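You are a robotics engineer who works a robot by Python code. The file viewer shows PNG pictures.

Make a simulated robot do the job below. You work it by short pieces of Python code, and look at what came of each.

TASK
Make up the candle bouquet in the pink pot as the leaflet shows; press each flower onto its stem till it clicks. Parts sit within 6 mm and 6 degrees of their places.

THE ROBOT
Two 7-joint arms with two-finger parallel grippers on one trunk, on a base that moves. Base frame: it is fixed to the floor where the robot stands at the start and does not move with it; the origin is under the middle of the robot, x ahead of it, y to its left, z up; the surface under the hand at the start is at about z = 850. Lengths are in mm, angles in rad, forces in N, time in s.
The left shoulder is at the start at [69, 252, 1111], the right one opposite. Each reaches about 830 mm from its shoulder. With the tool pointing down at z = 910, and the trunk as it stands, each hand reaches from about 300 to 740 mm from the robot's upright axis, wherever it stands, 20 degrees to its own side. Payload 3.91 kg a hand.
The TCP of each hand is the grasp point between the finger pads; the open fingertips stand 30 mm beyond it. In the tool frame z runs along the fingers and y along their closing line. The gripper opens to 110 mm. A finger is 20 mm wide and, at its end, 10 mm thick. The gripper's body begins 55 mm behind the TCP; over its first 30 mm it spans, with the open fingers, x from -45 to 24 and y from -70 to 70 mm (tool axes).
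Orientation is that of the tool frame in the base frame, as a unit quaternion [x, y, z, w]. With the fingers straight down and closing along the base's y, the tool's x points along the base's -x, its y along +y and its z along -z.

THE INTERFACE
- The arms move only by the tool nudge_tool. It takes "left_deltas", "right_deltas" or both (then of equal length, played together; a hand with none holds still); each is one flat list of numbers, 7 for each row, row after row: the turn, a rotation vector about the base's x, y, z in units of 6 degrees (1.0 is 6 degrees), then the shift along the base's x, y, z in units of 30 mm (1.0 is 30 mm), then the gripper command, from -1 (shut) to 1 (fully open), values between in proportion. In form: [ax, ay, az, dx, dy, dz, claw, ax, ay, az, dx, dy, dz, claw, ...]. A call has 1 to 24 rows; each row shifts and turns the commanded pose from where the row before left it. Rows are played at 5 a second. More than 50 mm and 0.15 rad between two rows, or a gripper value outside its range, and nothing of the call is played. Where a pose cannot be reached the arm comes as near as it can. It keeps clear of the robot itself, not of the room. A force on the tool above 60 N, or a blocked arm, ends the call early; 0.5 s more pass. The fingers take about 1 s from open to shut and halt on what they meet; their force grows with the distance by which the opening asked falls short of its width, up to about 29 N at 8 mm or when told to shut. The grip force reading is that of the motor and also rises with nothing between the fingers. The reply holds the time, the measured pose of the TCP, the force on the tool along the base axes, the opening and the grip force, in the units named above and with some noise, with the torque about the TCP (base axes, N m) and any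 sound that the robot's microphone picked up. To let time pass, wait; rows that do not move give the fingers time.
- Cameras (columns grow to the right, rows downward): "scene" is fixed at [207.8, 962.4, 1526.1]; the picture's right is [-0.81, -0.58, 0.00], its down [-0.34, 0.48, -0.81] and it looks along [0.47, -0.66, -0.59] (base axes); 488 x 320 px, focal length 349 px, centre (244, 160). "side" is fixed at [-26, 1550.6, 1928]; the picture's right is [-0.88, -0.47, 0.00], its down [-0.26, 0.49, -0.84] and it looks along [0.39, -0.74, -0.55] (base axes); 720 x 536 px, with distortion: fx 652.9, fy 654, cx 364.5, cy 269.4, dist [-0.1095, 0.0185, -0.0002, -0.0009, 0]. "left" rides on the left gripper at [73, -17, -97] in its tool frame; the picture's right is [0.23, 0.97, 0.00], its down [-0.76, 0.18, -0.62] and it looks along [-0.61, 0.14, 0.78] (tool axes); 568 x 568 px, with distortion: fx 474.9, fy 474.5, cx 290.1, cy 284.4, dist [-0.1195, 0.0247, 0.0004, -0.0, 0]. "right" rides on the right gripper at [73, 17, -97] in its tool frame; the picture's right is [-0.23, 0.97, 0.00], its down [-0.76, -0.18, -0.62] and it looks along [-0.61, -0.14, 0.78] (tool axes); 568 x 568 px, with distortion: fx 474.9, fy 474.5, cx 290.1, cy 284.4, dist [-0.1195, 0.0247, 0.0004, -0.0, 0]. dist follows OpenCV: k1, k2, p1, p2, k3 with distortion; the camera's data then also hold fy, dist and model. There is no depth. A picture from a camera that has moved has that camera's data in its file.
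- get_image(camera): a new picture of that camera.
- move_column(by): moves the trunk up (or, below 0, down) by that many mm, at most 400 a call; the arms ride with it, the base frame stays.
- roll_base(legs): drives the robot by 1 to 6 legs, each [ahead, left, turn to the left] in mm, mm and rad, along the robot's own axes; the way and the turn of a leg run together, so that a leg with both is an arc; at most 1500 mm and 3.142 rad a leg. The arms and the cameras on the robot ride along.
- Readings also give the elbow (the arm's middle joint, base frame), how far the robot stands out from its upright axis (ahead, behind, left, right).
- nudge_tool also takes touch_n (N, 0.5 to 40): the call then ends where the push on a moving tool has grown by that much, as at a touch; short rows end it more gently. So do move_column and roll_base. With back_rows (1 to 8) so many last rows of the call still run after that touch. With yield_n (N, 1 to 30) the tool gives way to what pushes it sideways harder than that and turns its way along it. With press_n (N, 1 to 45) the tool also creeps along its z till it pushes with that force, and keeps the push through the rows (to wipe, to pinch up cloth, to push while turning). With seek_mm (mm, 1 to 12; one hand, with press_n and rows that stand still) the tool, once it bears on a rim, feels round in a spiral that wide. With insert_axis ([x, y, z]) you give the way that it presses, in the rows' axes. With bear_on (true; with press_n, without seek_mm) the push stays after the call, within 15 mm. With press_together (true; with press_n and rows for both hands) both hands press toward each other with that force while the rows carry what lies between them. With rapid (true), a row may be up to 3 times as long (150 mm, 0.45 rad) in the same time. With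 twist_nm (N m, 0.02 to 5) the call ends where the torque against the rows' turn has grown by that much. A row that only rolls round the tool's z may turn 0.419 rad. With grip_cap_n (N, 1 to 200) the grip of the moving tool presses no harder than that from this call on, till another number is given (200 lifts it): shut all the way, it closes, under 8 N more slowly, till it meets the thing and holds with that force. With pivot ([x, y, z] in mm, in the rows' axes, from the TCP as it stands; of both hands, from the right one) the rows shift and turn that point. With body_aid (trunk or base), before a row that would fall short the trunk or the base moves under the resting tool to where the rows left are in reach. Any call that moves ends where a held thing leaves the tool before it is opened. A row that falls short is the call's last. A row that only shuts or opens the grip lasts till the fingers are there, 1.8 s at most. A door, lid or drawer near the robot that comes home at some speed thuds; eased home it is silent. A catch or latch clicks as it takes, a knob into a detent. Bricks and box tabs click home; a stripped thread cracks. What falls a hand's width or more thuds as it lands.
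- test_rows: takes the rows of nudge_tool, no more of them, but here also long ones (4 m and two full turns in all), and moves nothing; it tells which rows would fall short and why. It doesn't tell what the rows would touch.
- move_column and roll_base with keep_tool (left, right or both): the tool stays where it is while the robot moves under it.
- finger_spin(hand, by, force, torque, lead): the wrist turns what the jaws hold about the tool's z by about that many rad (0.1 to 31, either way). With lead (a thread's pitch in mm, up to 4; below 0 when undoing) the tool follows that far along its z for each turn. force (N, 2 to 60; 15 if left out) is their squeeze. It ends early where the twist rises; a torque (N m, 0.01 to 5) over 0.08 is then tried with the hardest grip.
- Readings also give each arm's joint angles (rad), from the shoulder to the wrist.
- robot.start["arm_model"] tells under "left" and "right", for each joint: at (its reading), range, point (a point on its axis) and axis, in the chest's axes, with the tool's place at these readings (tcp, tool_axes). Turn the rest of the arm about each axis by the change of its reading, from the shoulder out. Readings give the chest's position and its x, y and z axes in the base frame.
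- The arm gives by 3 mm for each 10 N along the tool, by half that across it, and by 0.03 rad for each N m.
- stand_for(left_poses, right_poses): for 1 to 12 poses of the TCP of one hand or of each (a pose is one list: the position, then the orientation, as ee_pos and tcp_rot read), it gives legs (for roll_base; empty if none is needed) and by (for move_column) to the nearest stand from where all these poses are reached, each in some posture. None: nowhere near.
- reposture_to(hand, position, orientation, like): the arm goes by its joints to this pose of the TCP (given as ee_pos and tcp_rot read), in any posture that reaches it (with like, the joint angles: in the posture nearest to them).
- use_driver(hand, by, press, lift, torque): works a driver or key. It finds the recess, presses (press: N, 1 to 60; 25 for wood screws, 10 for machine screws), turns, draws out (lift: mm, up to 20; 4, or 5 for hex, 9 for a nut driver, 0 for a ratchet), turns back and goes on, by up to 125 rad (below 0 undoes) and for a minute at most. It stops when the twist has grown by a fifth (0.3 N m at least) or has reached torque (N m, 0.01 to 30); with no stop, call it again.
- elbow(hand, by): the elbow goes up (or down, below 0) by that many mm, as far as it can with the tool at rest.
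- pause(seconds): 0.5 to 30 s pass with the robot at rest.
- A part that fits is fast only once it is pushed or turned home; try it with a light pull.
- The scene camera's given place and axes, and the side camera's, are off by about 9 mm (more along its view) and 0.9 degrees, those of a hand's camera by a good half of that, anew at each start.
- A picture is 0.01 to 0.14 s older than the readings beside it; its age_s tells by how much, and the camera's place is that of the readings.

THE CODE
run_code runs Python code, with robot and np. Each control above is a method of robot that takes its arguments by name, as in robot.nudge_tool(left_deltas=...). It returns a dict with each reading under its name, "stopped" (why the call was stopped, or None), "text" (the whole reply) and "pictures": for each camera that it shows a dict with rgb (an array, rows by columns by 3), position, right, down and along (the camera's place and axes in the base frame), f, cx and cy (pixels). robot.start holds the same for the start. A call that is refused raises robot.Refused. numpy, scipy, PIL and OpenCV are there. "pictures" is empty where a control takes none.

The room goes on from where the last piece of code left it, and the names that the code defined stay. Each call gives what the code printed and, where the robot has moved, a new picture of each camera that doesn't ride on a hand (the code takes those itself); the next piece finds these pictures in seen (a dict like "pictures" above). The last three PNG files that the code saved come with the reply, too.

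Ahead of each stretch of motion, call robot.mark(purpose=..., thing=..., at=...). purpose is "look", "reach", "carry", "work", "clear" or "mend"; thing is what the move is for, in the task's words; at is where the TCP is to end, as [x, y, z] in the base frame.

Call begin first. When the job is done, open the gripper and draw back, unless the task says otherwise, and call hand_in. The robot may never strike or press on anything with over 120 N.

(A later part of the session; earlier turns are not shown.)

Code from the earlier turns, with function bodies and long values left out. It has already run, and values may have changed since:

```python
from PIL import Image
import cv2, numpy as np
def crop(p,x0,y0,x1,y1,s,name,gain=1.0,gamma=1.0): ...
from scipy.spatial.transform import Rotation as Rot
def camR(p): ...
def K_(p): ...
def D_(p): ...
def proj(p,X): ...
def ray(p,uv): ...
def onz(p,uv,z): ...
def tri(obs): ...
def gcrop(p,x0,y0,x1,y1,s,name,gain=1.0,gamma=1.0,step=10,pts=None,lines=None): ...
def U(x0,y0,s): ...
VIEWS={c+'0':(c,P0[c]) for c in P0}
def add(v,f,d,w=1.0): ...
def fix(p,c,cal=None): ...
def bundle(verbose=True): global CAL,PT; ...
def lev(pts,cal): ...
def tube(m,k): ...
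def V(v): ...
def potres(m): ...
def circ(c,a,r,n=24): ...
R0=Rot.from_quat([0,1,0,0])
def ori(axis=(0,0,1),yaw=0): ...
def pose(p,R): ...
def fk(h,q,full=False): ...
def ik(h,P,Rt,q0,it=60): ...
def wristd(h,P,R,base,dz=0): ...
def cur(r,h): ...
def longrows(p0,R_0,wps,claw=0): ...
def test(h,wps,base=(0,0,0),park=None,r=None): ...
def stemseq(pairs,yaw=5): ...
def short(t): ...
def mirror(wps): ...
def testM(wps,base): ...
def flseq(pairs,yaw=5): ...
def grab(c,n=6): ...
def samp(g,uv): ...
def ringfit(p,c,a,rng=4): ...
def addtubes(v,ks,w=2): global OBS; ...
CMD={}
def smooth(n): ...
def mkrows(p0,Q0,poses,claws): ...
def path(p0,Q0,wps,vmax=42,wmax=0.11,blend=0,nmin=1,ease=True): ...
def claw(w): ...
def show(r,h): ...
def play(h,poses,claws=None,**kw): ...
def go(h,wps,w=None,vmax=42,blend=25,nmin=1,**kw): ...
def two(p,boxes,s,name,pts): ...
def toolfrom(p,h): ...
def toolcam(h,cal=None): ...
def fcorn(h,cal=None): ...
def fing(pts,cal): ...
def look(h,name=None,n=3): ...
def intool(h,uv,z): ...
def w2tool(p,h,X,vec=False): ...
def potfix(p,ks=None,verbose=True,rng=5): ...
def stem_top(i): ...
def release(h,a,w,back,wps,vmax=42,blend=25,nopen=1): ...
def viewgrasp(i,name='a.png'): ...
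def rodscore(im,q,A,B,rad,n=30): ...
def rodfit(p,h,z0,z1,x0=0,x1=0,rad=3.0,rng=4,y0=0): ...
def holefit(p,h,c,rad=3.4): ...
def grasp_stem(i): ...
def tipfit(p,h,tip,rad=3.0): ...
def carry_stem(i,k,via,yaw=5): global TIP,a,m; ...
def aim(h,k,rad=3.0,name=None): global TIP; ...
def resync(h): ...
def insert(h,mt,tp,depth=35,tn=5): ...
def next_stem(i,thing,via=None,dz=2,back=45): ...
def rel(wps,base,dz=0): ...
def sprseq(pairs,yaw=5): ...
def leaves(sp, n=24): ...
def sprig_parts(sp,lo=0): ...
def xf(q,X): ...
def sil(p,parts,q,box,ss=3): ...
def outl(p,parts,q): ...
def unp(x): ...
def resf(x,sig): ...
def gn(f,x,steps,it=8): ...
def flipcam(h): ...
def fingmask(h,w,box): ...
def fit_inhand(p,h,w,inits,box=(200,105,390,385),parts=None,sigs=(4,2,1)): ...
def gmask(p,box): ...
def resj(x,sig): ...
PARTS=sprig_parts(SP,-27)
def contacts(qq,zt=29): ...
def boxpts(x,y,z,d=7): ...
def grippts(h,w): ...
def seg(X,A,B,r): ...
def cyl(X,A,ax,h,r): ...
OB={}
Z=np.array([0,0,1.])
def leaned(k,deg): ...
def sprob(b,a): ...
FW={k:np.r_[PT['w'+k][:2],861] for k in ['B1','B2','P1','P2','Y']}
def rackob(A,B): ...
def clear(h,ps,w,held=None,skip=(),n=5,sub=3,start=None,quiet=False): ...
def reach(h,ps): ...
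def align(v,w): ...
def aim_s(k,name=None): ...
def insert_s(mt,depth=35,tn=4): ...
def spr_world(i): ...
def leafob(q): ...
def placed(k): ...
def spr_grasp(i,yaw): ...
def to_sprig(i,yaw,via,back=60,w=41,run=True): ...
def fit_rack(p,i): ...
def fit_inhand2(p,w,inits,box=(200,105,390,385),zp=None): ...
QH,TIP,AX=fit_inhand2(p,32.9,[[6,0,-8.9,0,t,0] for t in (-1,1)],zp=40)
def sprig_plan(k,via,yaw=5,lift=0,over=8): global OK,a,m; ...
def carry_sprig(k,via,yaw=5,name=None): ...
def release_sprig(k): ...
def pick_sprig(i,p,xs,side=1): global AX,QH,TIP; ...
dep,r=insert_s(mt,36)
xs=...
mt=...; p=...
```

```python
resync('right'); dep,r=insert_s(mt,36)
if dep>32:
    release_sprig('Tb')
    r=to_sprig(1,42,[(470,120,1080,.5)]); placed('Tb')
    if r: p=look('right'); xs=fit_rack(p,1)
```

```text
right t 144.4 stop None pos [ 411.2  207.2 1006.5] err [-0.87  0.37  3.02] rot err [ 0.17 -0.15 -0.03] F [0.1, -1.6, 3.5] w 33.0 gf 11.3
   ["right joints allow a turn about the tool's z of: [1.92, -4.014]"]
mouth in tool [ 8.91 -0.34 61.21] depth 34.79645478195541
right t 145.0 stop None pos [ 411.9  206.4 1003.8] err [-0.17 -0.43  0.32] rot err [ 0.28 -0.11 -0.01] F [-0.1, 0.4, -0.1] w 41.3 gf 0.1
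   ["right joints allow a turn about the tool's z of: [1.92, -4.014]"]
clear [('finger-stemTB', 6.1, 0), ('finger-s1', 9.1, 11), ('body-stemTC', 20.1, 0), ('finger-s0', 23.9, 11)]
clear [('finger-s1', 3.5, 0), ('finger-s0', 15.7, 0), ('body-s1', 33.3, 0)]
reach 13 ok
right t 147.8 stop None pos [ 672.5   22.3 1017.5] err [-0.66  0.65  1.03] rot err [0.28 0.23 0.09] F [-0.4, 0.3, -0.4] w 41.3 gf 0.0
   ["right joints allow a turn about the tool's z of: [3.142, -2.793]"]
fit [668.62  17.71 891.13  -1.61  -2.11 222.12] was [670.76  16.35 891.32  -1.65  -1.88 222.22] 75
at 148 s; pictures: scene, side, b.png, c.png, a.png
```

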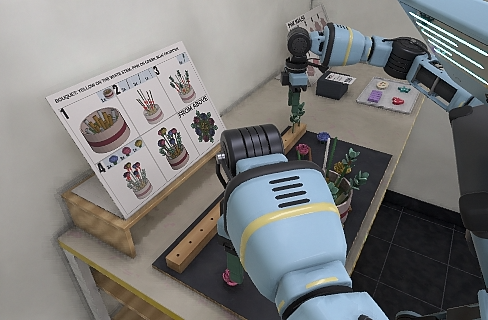

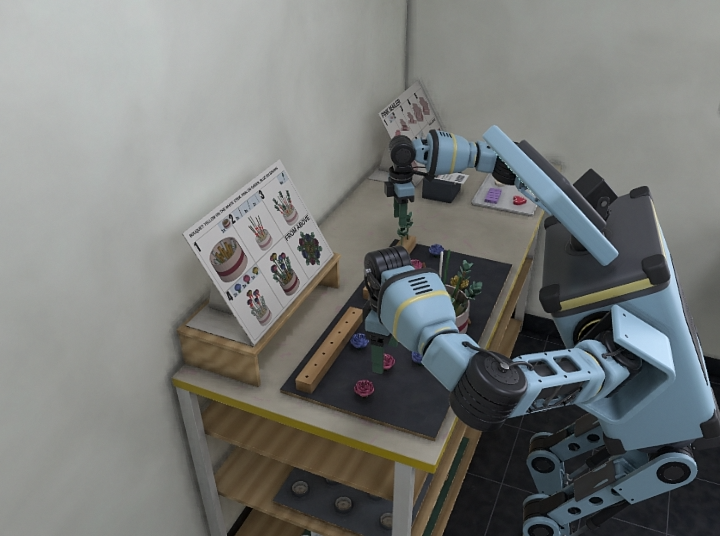

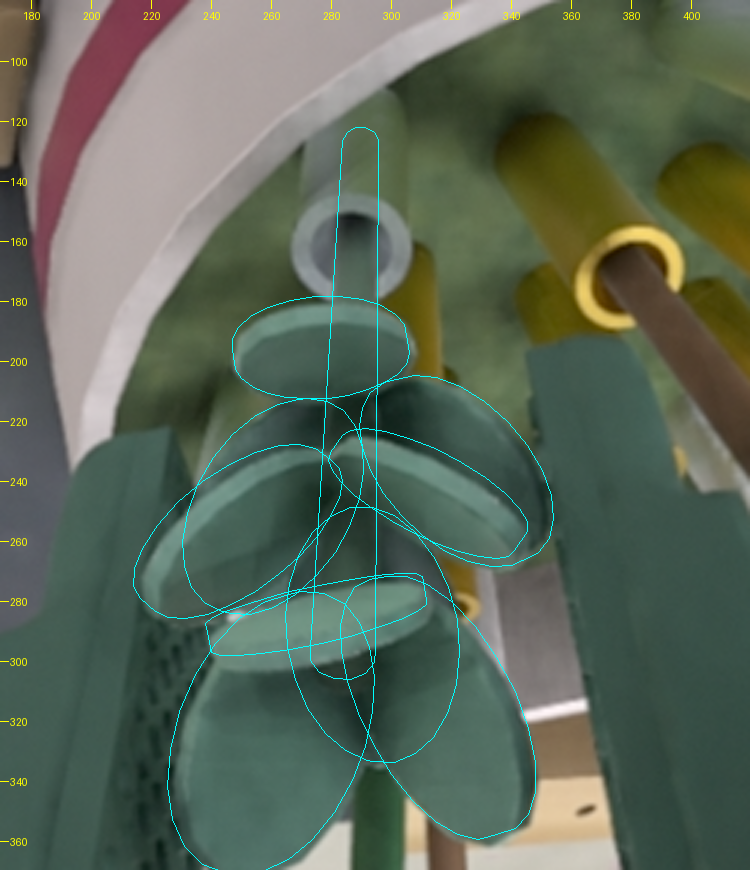

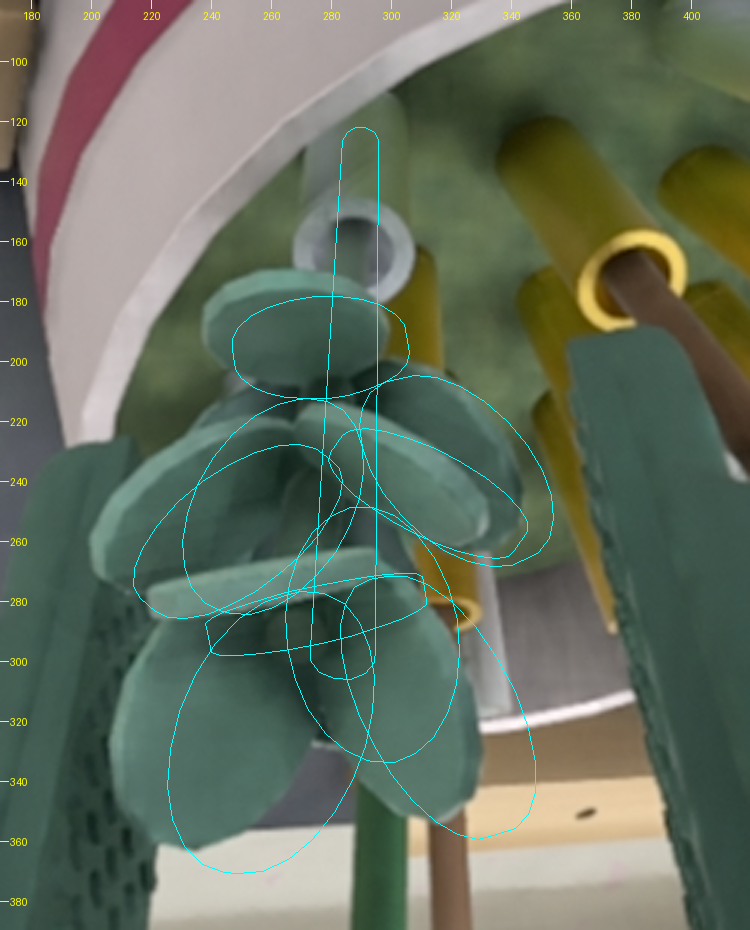

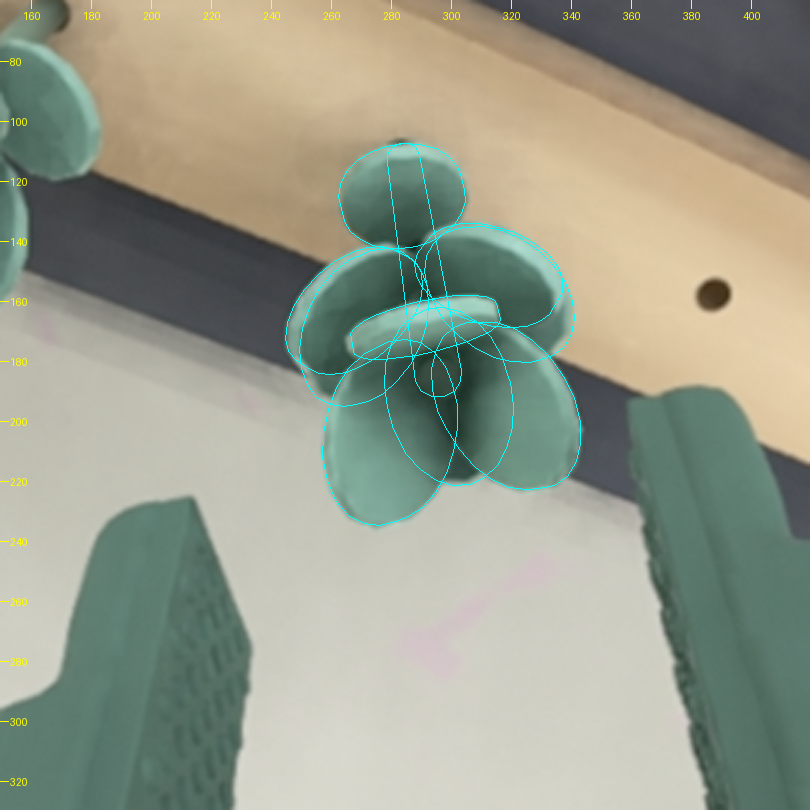

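```python
resync('right')
if pick_sprig(1,p,xs):
    mt,p=carry_sprig('Td',[(640,55,940,0),(575,220,975,.7)],yaw=30)
```

```text
relyaw 0.1239402585411824
right t 149.4 stop None pos [672.8  23.2 960.8] err [ 1.66  0.21 -0.02] rot err [ 0.28  0.23 -0.29] F [0.2, -0.3, 0.0] w 41.3 gf 0.0
   ["right joints allow a turn about the tool's z of: [3.142, -2.793]"]
right t 150.3 stop None pos [672.8  23.2 960.7] err [ 1.66  0.21 -0.12] rot err [ 0.32  0.12 -0.18] F [0.3, -0.6, 0.6] w 33.1 gf 10.9
   ["right joints allow a turn about the tool's z of: [3.142, -2.793]"]
right t 151.6 stop None pos [ 672.3   22.2 1007.6] err [ 1.16 -0.79  1.78] rot err [ 0.17  0.19 -0.29] F [0.0, 0.1, 0.2] w 33.1 gf 11.0
   ["right joints allow a turn about the tool's z of: [3.142, -2.793]"]
fit [ 6.52  0.04 -9.    1.74  0.9   1.22] 252 tip [ 5.16 -2.68 95.95] top [ 6.79  0.48 -7.99] axis deg [-0.9  -1.74]
clear [('held-pot', 4.6, 10), ('finger-stemTE', 23.1, 10), ('finger-s0', 27.9, 0), ('held-stemTD', 32.8, 10)]
clear [('finger-stemTE', 14.4, 0), ('body-stemTE', 17.8, 0), ('finger-pot', 18.5, 0)]
reach 12 ok
right t 154.2 stop None pos [ 550.9  290.7 1044.4] err [ 0.35 -0.84  0.78] rot err [ 0.07  0.2  -0.25] F [-0.3, -0.6, -0.4] w 33.1 gf 10.5
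   ["right joints allow a turn about the tool's z of: [2.793, -3.491]"]
pot shift [ 0.13  0.34 -1.  ] [('TD', 67, [-0.7, -0.0]), ('TE', 94, [0.2, 0.2]), ('Tc', 159, [0.0, -0.2]), ('Td', 149, [0.0, -0.1]), ('Te', 65, [-0.1, 0.1])]
mouth [  4.29  -2.91 107.78] axis [-0.95 -2.03 57.26] tip [ 5.16 -2.68 95.95] ax [-0.9  -1.74 57.27]
at 154 s; pictures: scene, side, b.png, a.png
```

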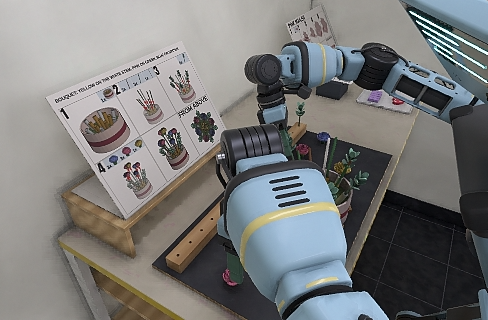

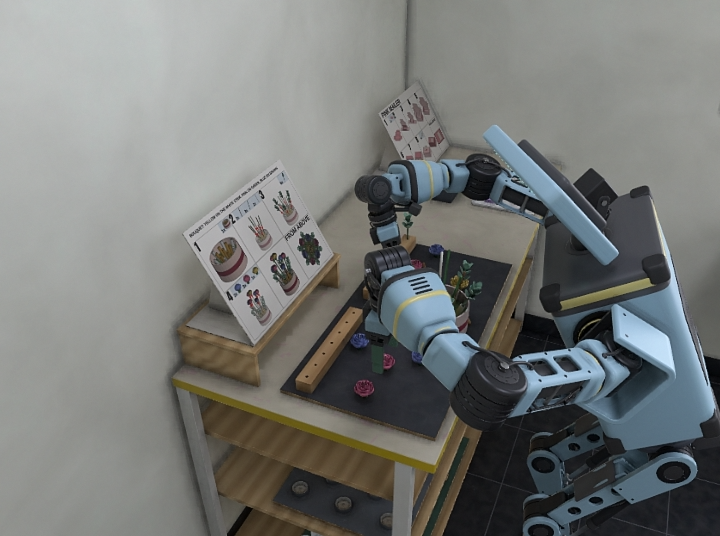

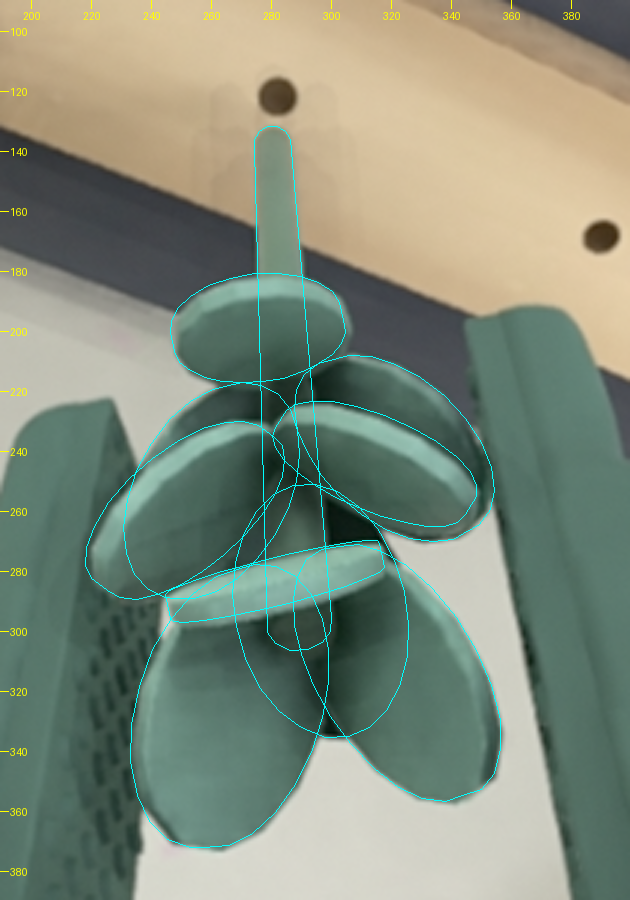

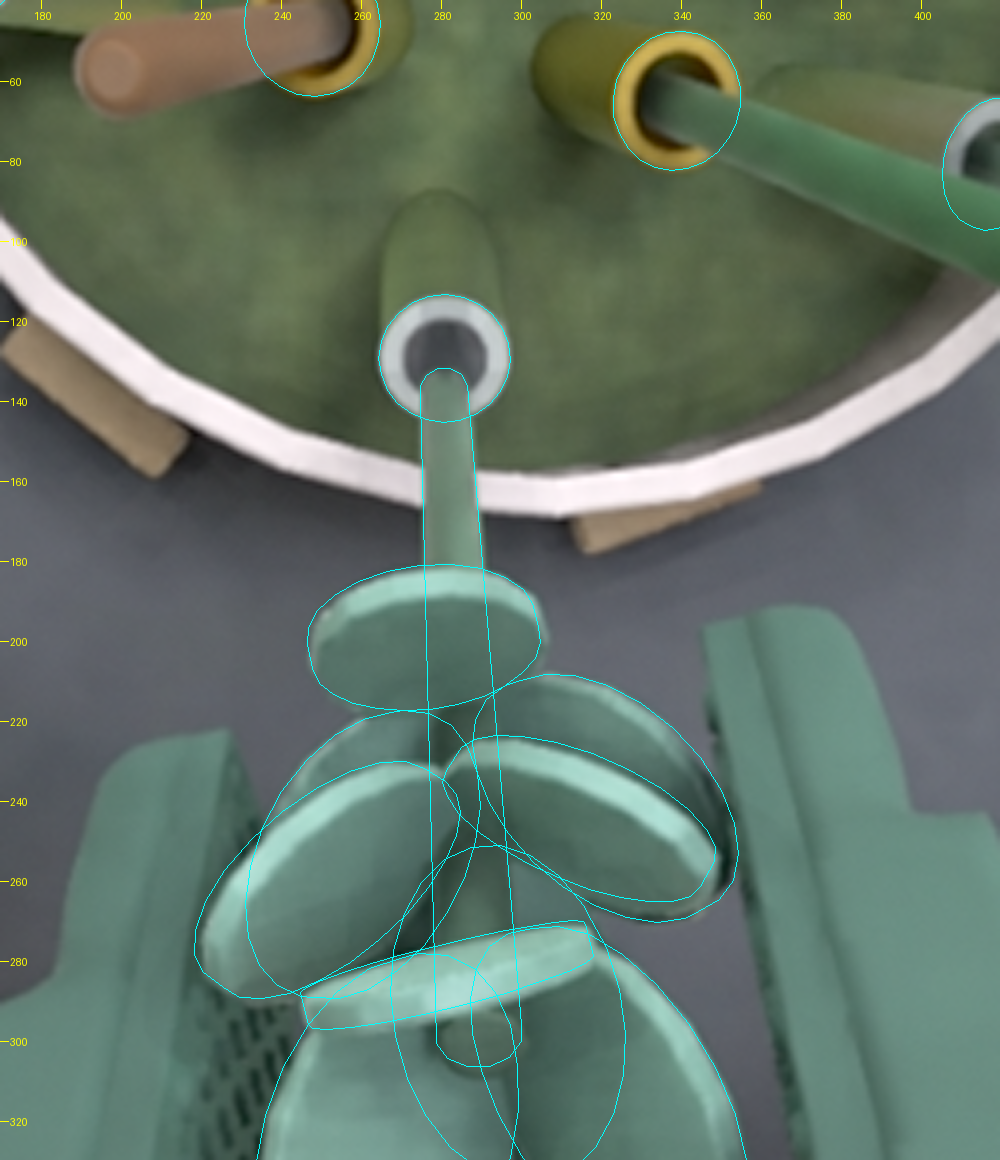

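```python
resync('right'); dep,r=insert_s(mt,35.5)
if dep>32:
    release_sprig('Td')
    r=to_sprig(0,60.5,[(590,180,1075,.5)]); placed('Td')
    if r: p=look('right'); xs=fit_rack(p,0)
```

```text
right t 156.9 stop None pos [534.9 289.2 999.4] err [ 0.73 -0.73  0.29] rot err [ 0.07  0.2  -0.25] F [1.4, -1.2, 0.6] w 33.1 gf 10.5
   ["right joints allow a turn about the tool's z of: [2.793, -3.665]"]
mouth in tool [ 5.89 -1.49 61.76] depth 34.21636489599097
right t 157.4 stop None pos [535.  289.3 999.3] err [ 0.83 -0.63  0.19] rot err [ 0.17  0.23 -0.27] F [-0.1, 0.0, -0.7] w 40.9 gf 0.1
   ["right joints allow a turn about the tool's z of: [2.793, -3.665]"]
clear [('finger-s0', 9.1, 12), ('finger-stemTE', 16.0, 0), ('body-stemTE', 23.2, 0), ('finger-pot', 24.0, 0)]
clear [('finger-s0', 3.5, 0), ('body-s0', 33.3, 0), ('finger-rackR', 38.9, 0)]
reach 14 ok
right t 160.4 stop None pos [ 681.4  -34.2 1018.1] err [1.51 1.2  1.71] rot err [ 0.07  0.57 -0.24] F [0.5, -0.2, -0.2] w 40.9 gf 0.1
   ["right joints allow a turn about the tool's z of: [3.665, -2.269]"]
fit [674.61 -37.38 890.98   1.23   1.01 119.46] was [675.64 -38.66 891.23   1.73   1.59 120.48] 89
at 160 s; pictures: scene, side, b.png, c.png, a.png
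```

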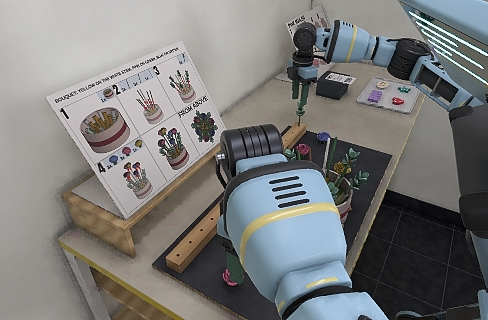

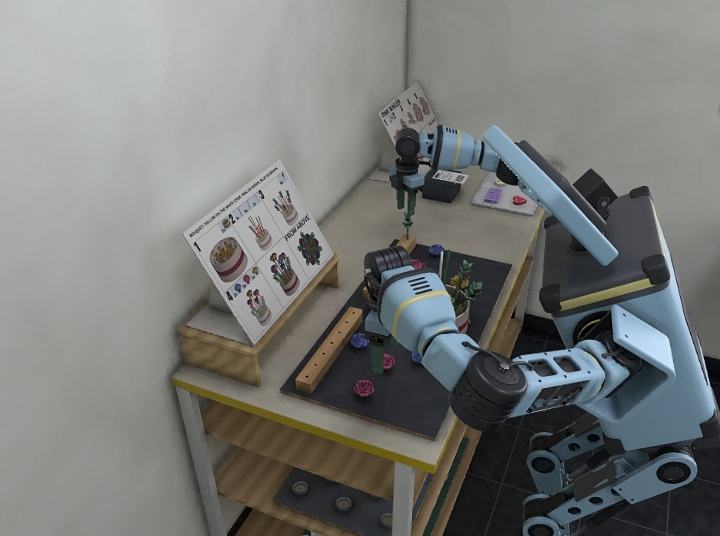

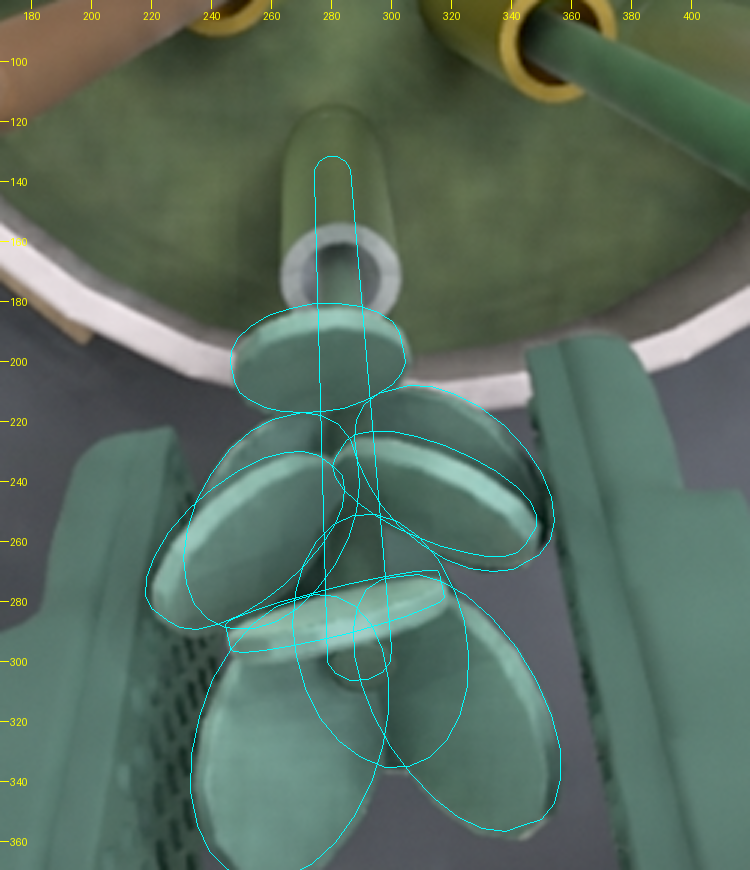

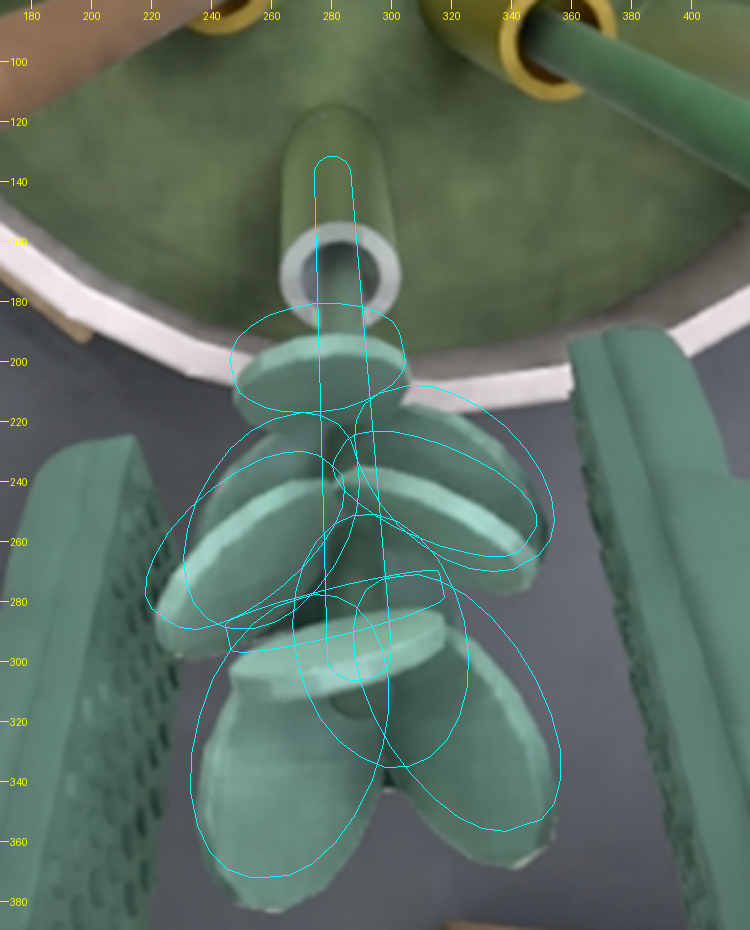

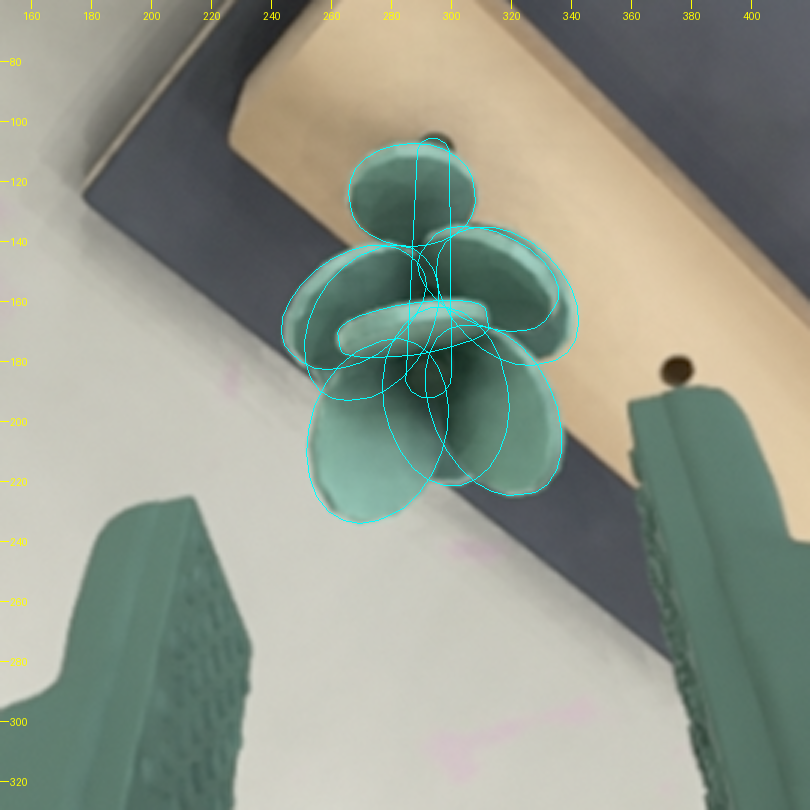

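```python
resync('right')
if pick_sprig(0,p,xs):
    mt,p=carry_sprig('Tc',[(640,0,942,0),(520,165,975,.8)],yaw=35)
```

```text
relyaw -1.0394489902282515
right t 161.8 stop None pos [678.8 -32.7 961.2] err [-0.43  0.73  0.52] rot err [0.1  0.06 0.03] F [0.1, -0.4, -0.5] w 40.9 gf 0.1
   ["right joints allow a turn about the tool's z of: [3.491, -2.269]"]
right t 162.7 stop None pos [678.7 -32.7 961.2] err [-0.53  0.73  0.52] rot err [0.1  0.06 0.03] F [0.4, -0.6, -1.0] w 33.1 gf 11.3
   ["right joints allow a turn about the tool's z of: [3.491, -2.269]"]
right t 164.0 stop None pos [ 677.3  -32.2 1005.9] err [-1.93  1.23  0.22] rot err [0.1  0.06 0.03] F [0.3, -0.9, 0.7] w 33.1 gf 11.3
   ["right joints allow a turn about the tool's z of: [3.665, -2.269]"]
fit [ 6.28  0.3  -9.   -1.74  0.28  0.08] 227 tip [ 5.86  2.35 95.96] top [ 6.36 -0.82 -8.  ] axis deg [-0.28  1.74]
clear [('held-pot', 4.5, 10), ('finger-stemTD', 17.6, 10), ('finger-stemTC', 27.1, 10), ('held-stemTC', 33.3, 10)]
clear [('finger-stemTD', 6.4, 0), ('finger-stemTC', 17.9, 0), ('finger-pot', 20.3, 0)]
reach 12 ok
right t 166.6 stop None pos [ 505.2  198.7 1045.6] err [-0.53 -0.75 -0.51] rot err [ 0.24  0.26 -0.08] F [-1.4, 0.4, 0.8] w 33.1 gf 11.2
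   ["right joints allow a turn about the tool's z of: [2.793, -3.665]"]
pot shift [ 0.59  0.22 -0.13] [('TA', 74, [-0.0, 0.2]), ('TC', 166, [0.1, 0.0]), ('TD', 77, [-0.1, -0.1]), ('TE', 77, [-0.2, -0.2]), ('Tc', 140, [-0.1, -0.7]), ('Te', 85, [0.1, 0.1]), ('Tf', 98, [0.3, 0.1])]
mouth [  4.92   2.16 107.82] axis [-0.29  1.38 57.28] tip [ 5.86  2.35 95.96] ax [-0.28  1.74 57.27]
at 167 s; pictures: scene, side, b.png, a.png
```

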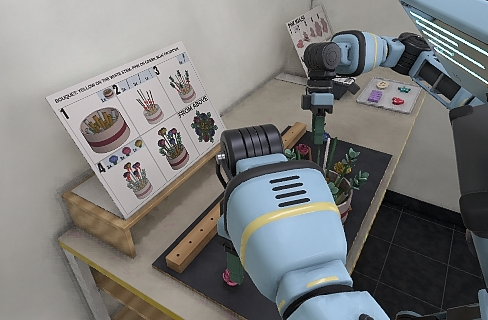

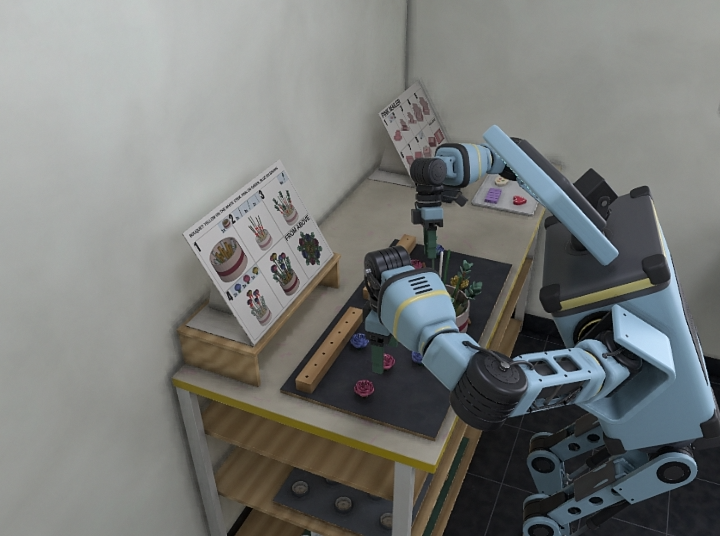

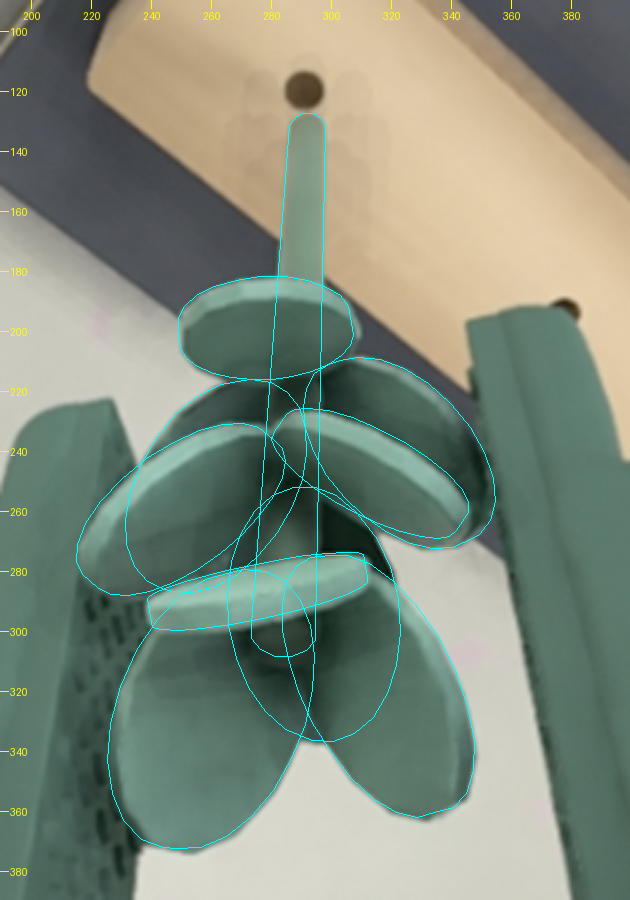

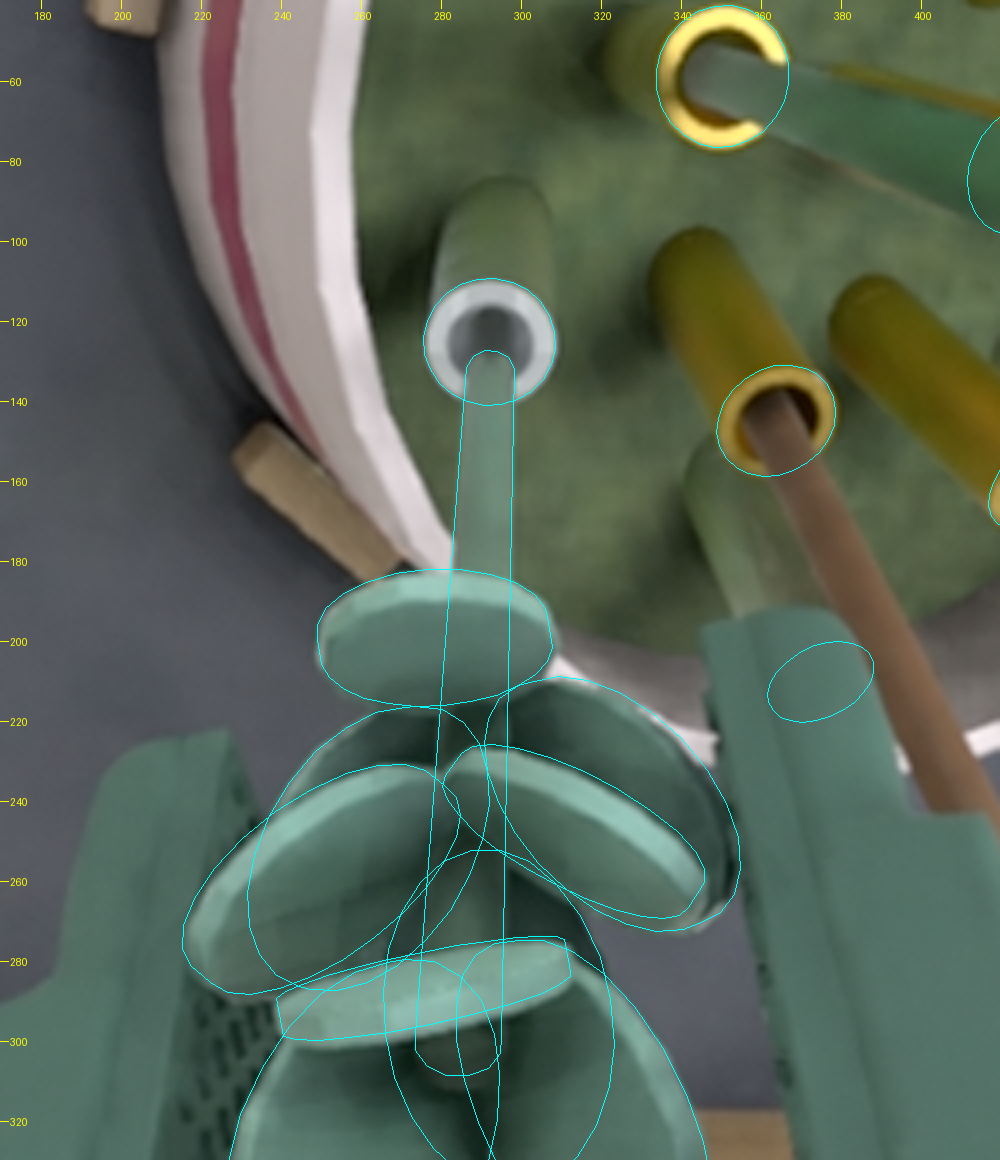

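```python
resync('right'); dep,r=insert_s(mt,35.5)
if dep>32: release_sprig('Tc'); placed('Tc')
ims=[]
def cr(p,box,s,g=1.3):
    gcrop(p,*box,s,'/tmp/t.png',g,0.75,step=20); return Image.open('/tmp/t.png').copy()
A=Image.new('RGB',(1500,1000))
A.paste(cr(VIEWS['left6'][1],(415,15,515,115),5),(0,0)); A.paste(cr(VIEWS['left6'][1],(170,130,270,230),5),(500,0)); A.paste(cr(VIEWS['left6'][1],(238,0,338,100),5),(1000,0))
A.paste(cr(VIEWS['left5'][1],(400,220,520,340),4),(0,500)); A.paste(cr(VIEWS['right1'][1],(5,95,105,195),5),(500,500)); A.paste(cr(VIEWS['right2'][1],(265,130,365,230),5),(1000,500))
A.save('a.png')
```

```text
right t 169.1 stop None pos [ 497.   213.  1002.1] err [ 0.24 -0.06  0.77] rot err [ 0.28  0.15 -0.1 ] F [1.1, -1.8, 2.2] w 33.1 gf 11.2
   ["right joints allow a turn about the tool's z of: [2.793, -3.665]"]
mouth in tool [ 8.01  0.46 60.46] depth 35.544935549867084
right t 169.7 stop None pos [ 496.8  212.5 1001. ] err [ 0.04 -0.56 -0.33] rot err [ 0.24  0.26 -0.08] F [0.4, 0.0, -0.2] w 41.3 gf 0.0
   ["right joints allow a turn about the tool's z of: [2.793, -3.665]"]
at 170 s; pictures: scene, side, c.png, t.png, a.png
```

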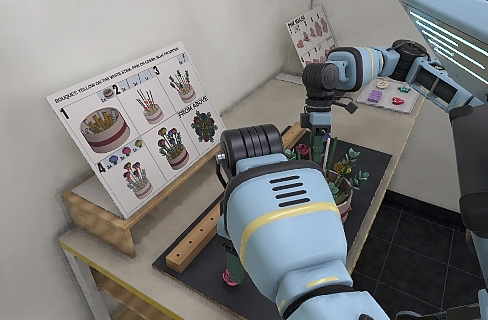

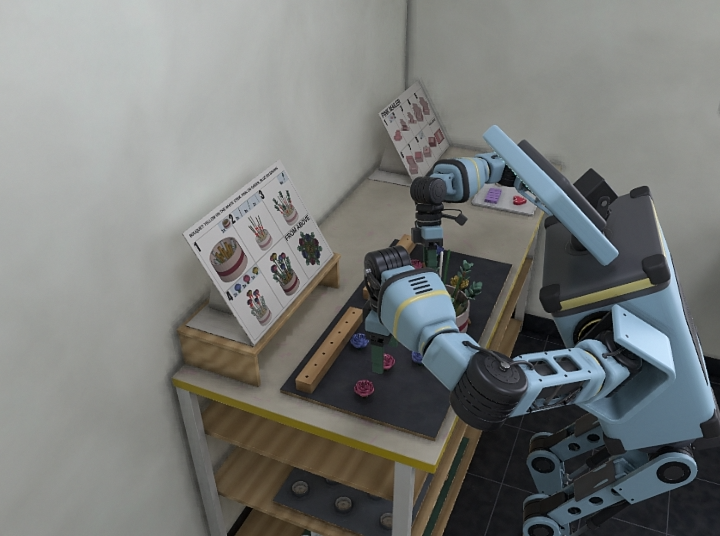

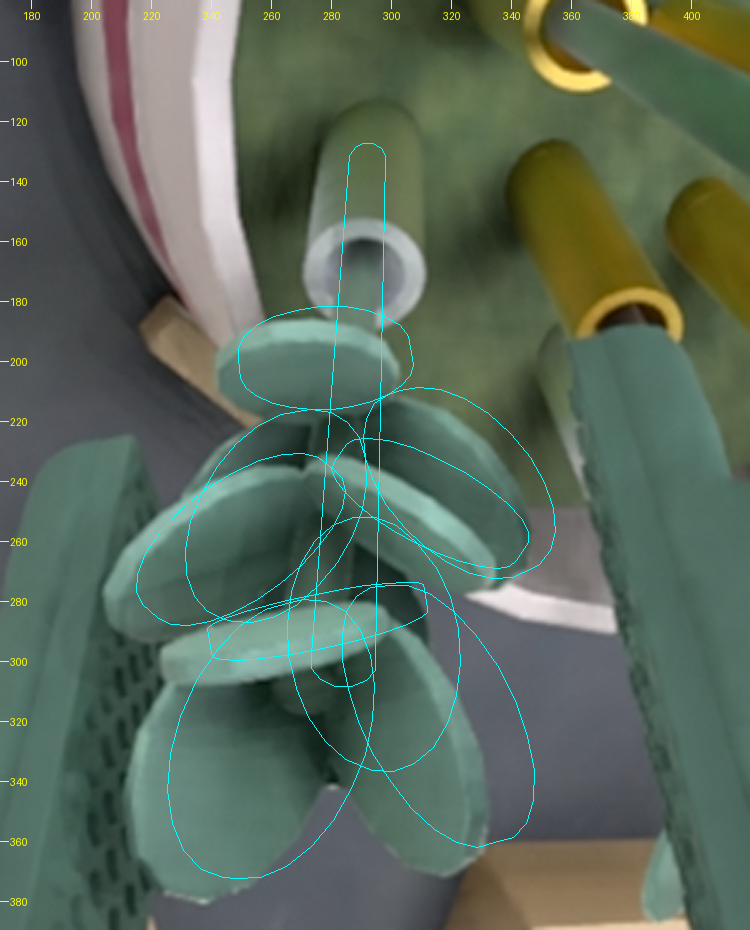

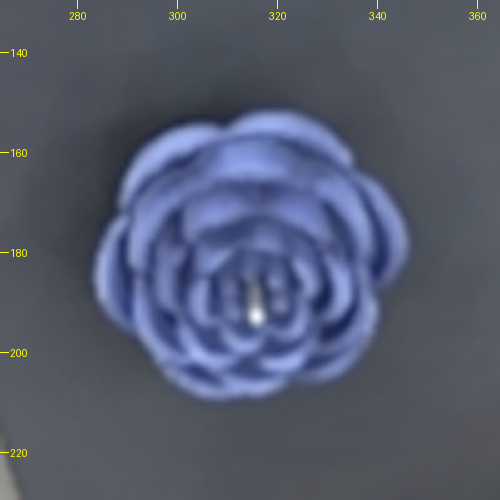

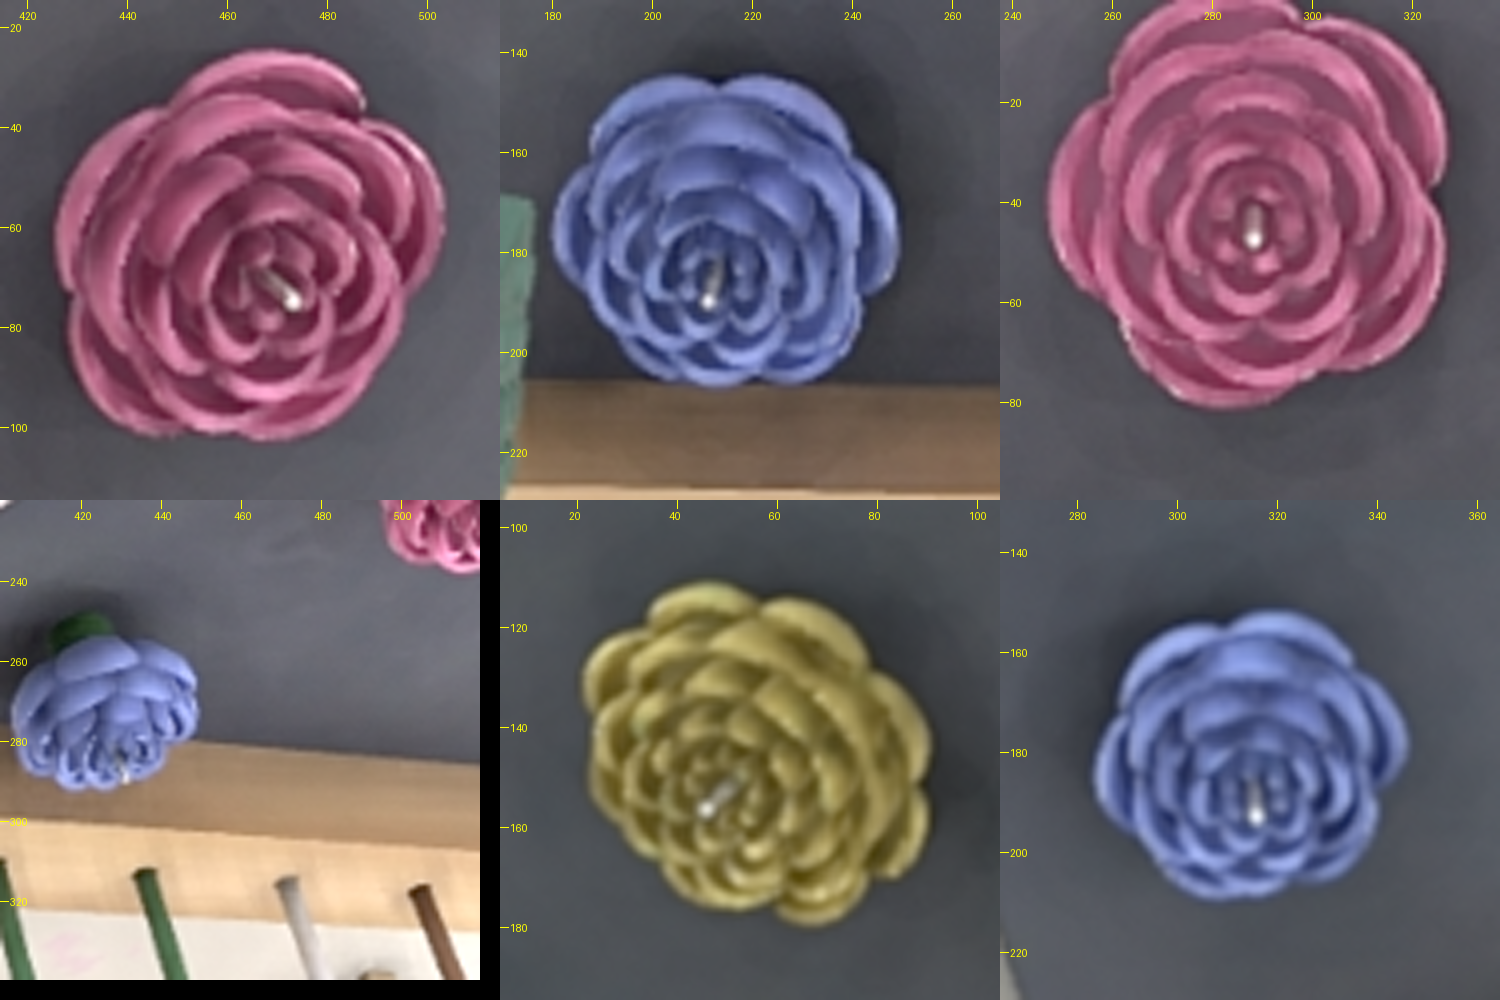

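```python
NP={'P':6,'B':7,'Y':9}
def fl_parts(fp,n,np_=20):
    # fp: rtip,ztip,el,a,b,kappa, R2,z2, R3,z3
    rt,zt,el,a_,b_,ka,R2,z2,R3,z3=fp; el=np.radians(el); t=np.linspace(0,2*np.pi,np_,endpoint=False)[:,None]; out=[]
    for j in range(n):
        az=2*np.pi*j/n; er=np.array([np.cos(az),np.sin(az),0]); et=np.array([-np.sin(az),np.cos(az),0]); u=er*np.cos(el)+Z*np.sin(el); nn=er*np.sin(el)-Z*np.cos(el)
        c=er*rt+Z*zt-a_*u; e=c+a_*np.cos(t)*u+b_*np.sin(t)*et-ka*0.01*(b_*np.sin(t))**2*nn
        out.append(np.r_[e,e+nn*0.8,e-nn*0.8,[Z*18]])
    out.append(np.r_[circ(Z*z2,Z,R2,20),circ(Z*z3,Z,R3,20),circ(Z*16,Z,9,12)])
    return out
def cmask(p,box,c):
    x0,y0,x1,y1=box; im=p['fl'][y0:y1,x0:x1]; R_,G_,B_=im[...,0],im[...,1],im[...,2]
    if c=='P': s=(R_-G_)*(B_>G_-3); lo,hi=8,40
    elif c=='B': s=B_-(R_+G_)/2; lo,hi=20,50
    else: s=(R_+G_)/2-B_; lo,hi=0,35
    return np.clip((s-lo)/(hi-lo),0,1).astype(np.float32)
FV={'P1':['left0','left1','left6'],'P2':['left0','left1','left6'],'P3':['right0','right3'],'B1':['left0','left1'],'B2':['left0','left6','left5'],'B3':['right0','right2','right3'],'Y':['right0','right1']}
def fbox(p,k,R=33):
    uv=proj(p,np.r_[circ(FW[k]+Z*32,Z,R),circ(FW[k]+Z*20,Z,R*.8),[FW[k]+Z*45]]); lo=np.maximum(np.floor(uv.min(0)),0).astype(int); hi=np.minimum(np.ceil(uv.max(0)),568).astype(int); return (lo[0],lo[1],hi[0],hi[1])
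FP={}; FQ={}
for c in 'PBY':
    ks=[k for k in FV if k[0]==c]; n=NP[c]; items=[]
    for k in ks:
        for v in FV[k]:
            p=V(v); b=fbox(p,k,38 if c=='Y' else 33); items.append((ks.index(k),p,b,cmask(p,b,c)))
    fp=np.array([28 if c=='Y' else 24,29,50,13,12 if c!='Y' else 10,1.5,22 if c=='Y' else 19,33,12,39.])
    parts=fl_parts(fp,n); yaws=[]
    for i,k in enumerate(ks):
        yaws.append(min((sum(((sil(p,parts,np.r_[FW[k],0,0,y],b,1)-M)**2).mean() for j,p,b,M in items if j==i),y) for y in np.arange(0,360/n,3))[1])
    def rf(x,sig):
        parts=fl_parts(x[:10],n); e=x[10+len(ks):].reshape(-1,2); r=[]
        for it,(j,p,b,M) in enumerate(items): r.append(cv2.GaussianBlur(sil(p,parts,np.r_[FW[ks[j]][:2]+e[it],861,0,0,x[10+j]],b)-M,(0,0),sig).ravel())
        return np.concatenate(r+[e.ravel()*2,(x[:10]-fp)*[.1,.1,.05,.3,.2,.5,.1,.1,.2,.2]])
    x=np.r_[fp,yaws,np.zeros(2*len(items))]; st=np.r_[.3,.4,2,.5,.4,.2,.3,.5,.5,.5,[2]*len(ks),[.3]*(2*len(items))]
    for sig in (2,1): x,cc=gn(lambda x:rf(x,sig),x,st,8)
    FP[c]=x[:10]; print(c,x[:10+len(ks)],int(cc),x[10+len(ks):])
    for i,k in enumerate(ks): FQ[k]=np.r_[FW[k],0,0,x[10+i]]
FPARTS={c:fl_parts(FP[c],NP[c]) for c in FP}
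A=Image.new('RGB',(1500,1000))
for i,(k,v) in enumerate([('P2','left6'),('B2','left6'),('P3','right3'),('B2','left5'),('Y','right0'),('B3','right2')]):
    p=V(v); c=proj(p,FW[k]+Z*30)[0].astype(int); gcrop(p,c[0]-50,max(0,c[1]-50),c[0]+50,max(0,c[1]-50)+100,5,'a.png',1.3,.75,step=0,lines=outl(p,FPARTS[k[0]],FQ[k])+[proj(p,circ(FW[k],Z,8))]); A.paste(Image.open('a.png'),(500*(i%3),500*(i//3)))
A.save('a.png'); print(FW)
```

```text
P [22.22 28.23 42.16 13.72 12.25 -2.76 18.81 33.4  12.   39.   51.35 43.92  8.41] 443 [-0.58  0.04 -0.61 -0.1   0.4  -0.57 -0.12  0.01  0.13 -0.    1.02 -0.08  1.05 -0.23  0.99  0.  ]
B [21.91 24.49 35.45 12.53 18.11  4.28 20.64 30.35 12.42 37.15 21.96 57.15 52.18] 1394 [-0.62  0.02 -0.77  0.28 -0.81  0.3   0.82 -0.26 -0.12  0.54  0.19 -0.3  -0.93  0.21 -0.14 -0.34]
Y [25.43 24.08 43.73 13.24 10.75  1.48 25.41 27.01 12.   39.   14.57] 181 [ 0.37 -0.19 -0.82 -0.02]
{'B1': array([420.17, 436.93, 861.  ]), 'B2': array([576.46, 454.52, 861.  ]), 'P1': array([487.03, 494.68, 861.  ]), 'P2': array([487.83, 597.96, 861.  ]), 'Y': array([450.86,  98.99, 861.  ]), 'B3': array([574.6 , -31.16, 861.  ]), 'P3': array([596.81,  79.34, 861.  ])}
at 170 s; pictures: a.png
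```

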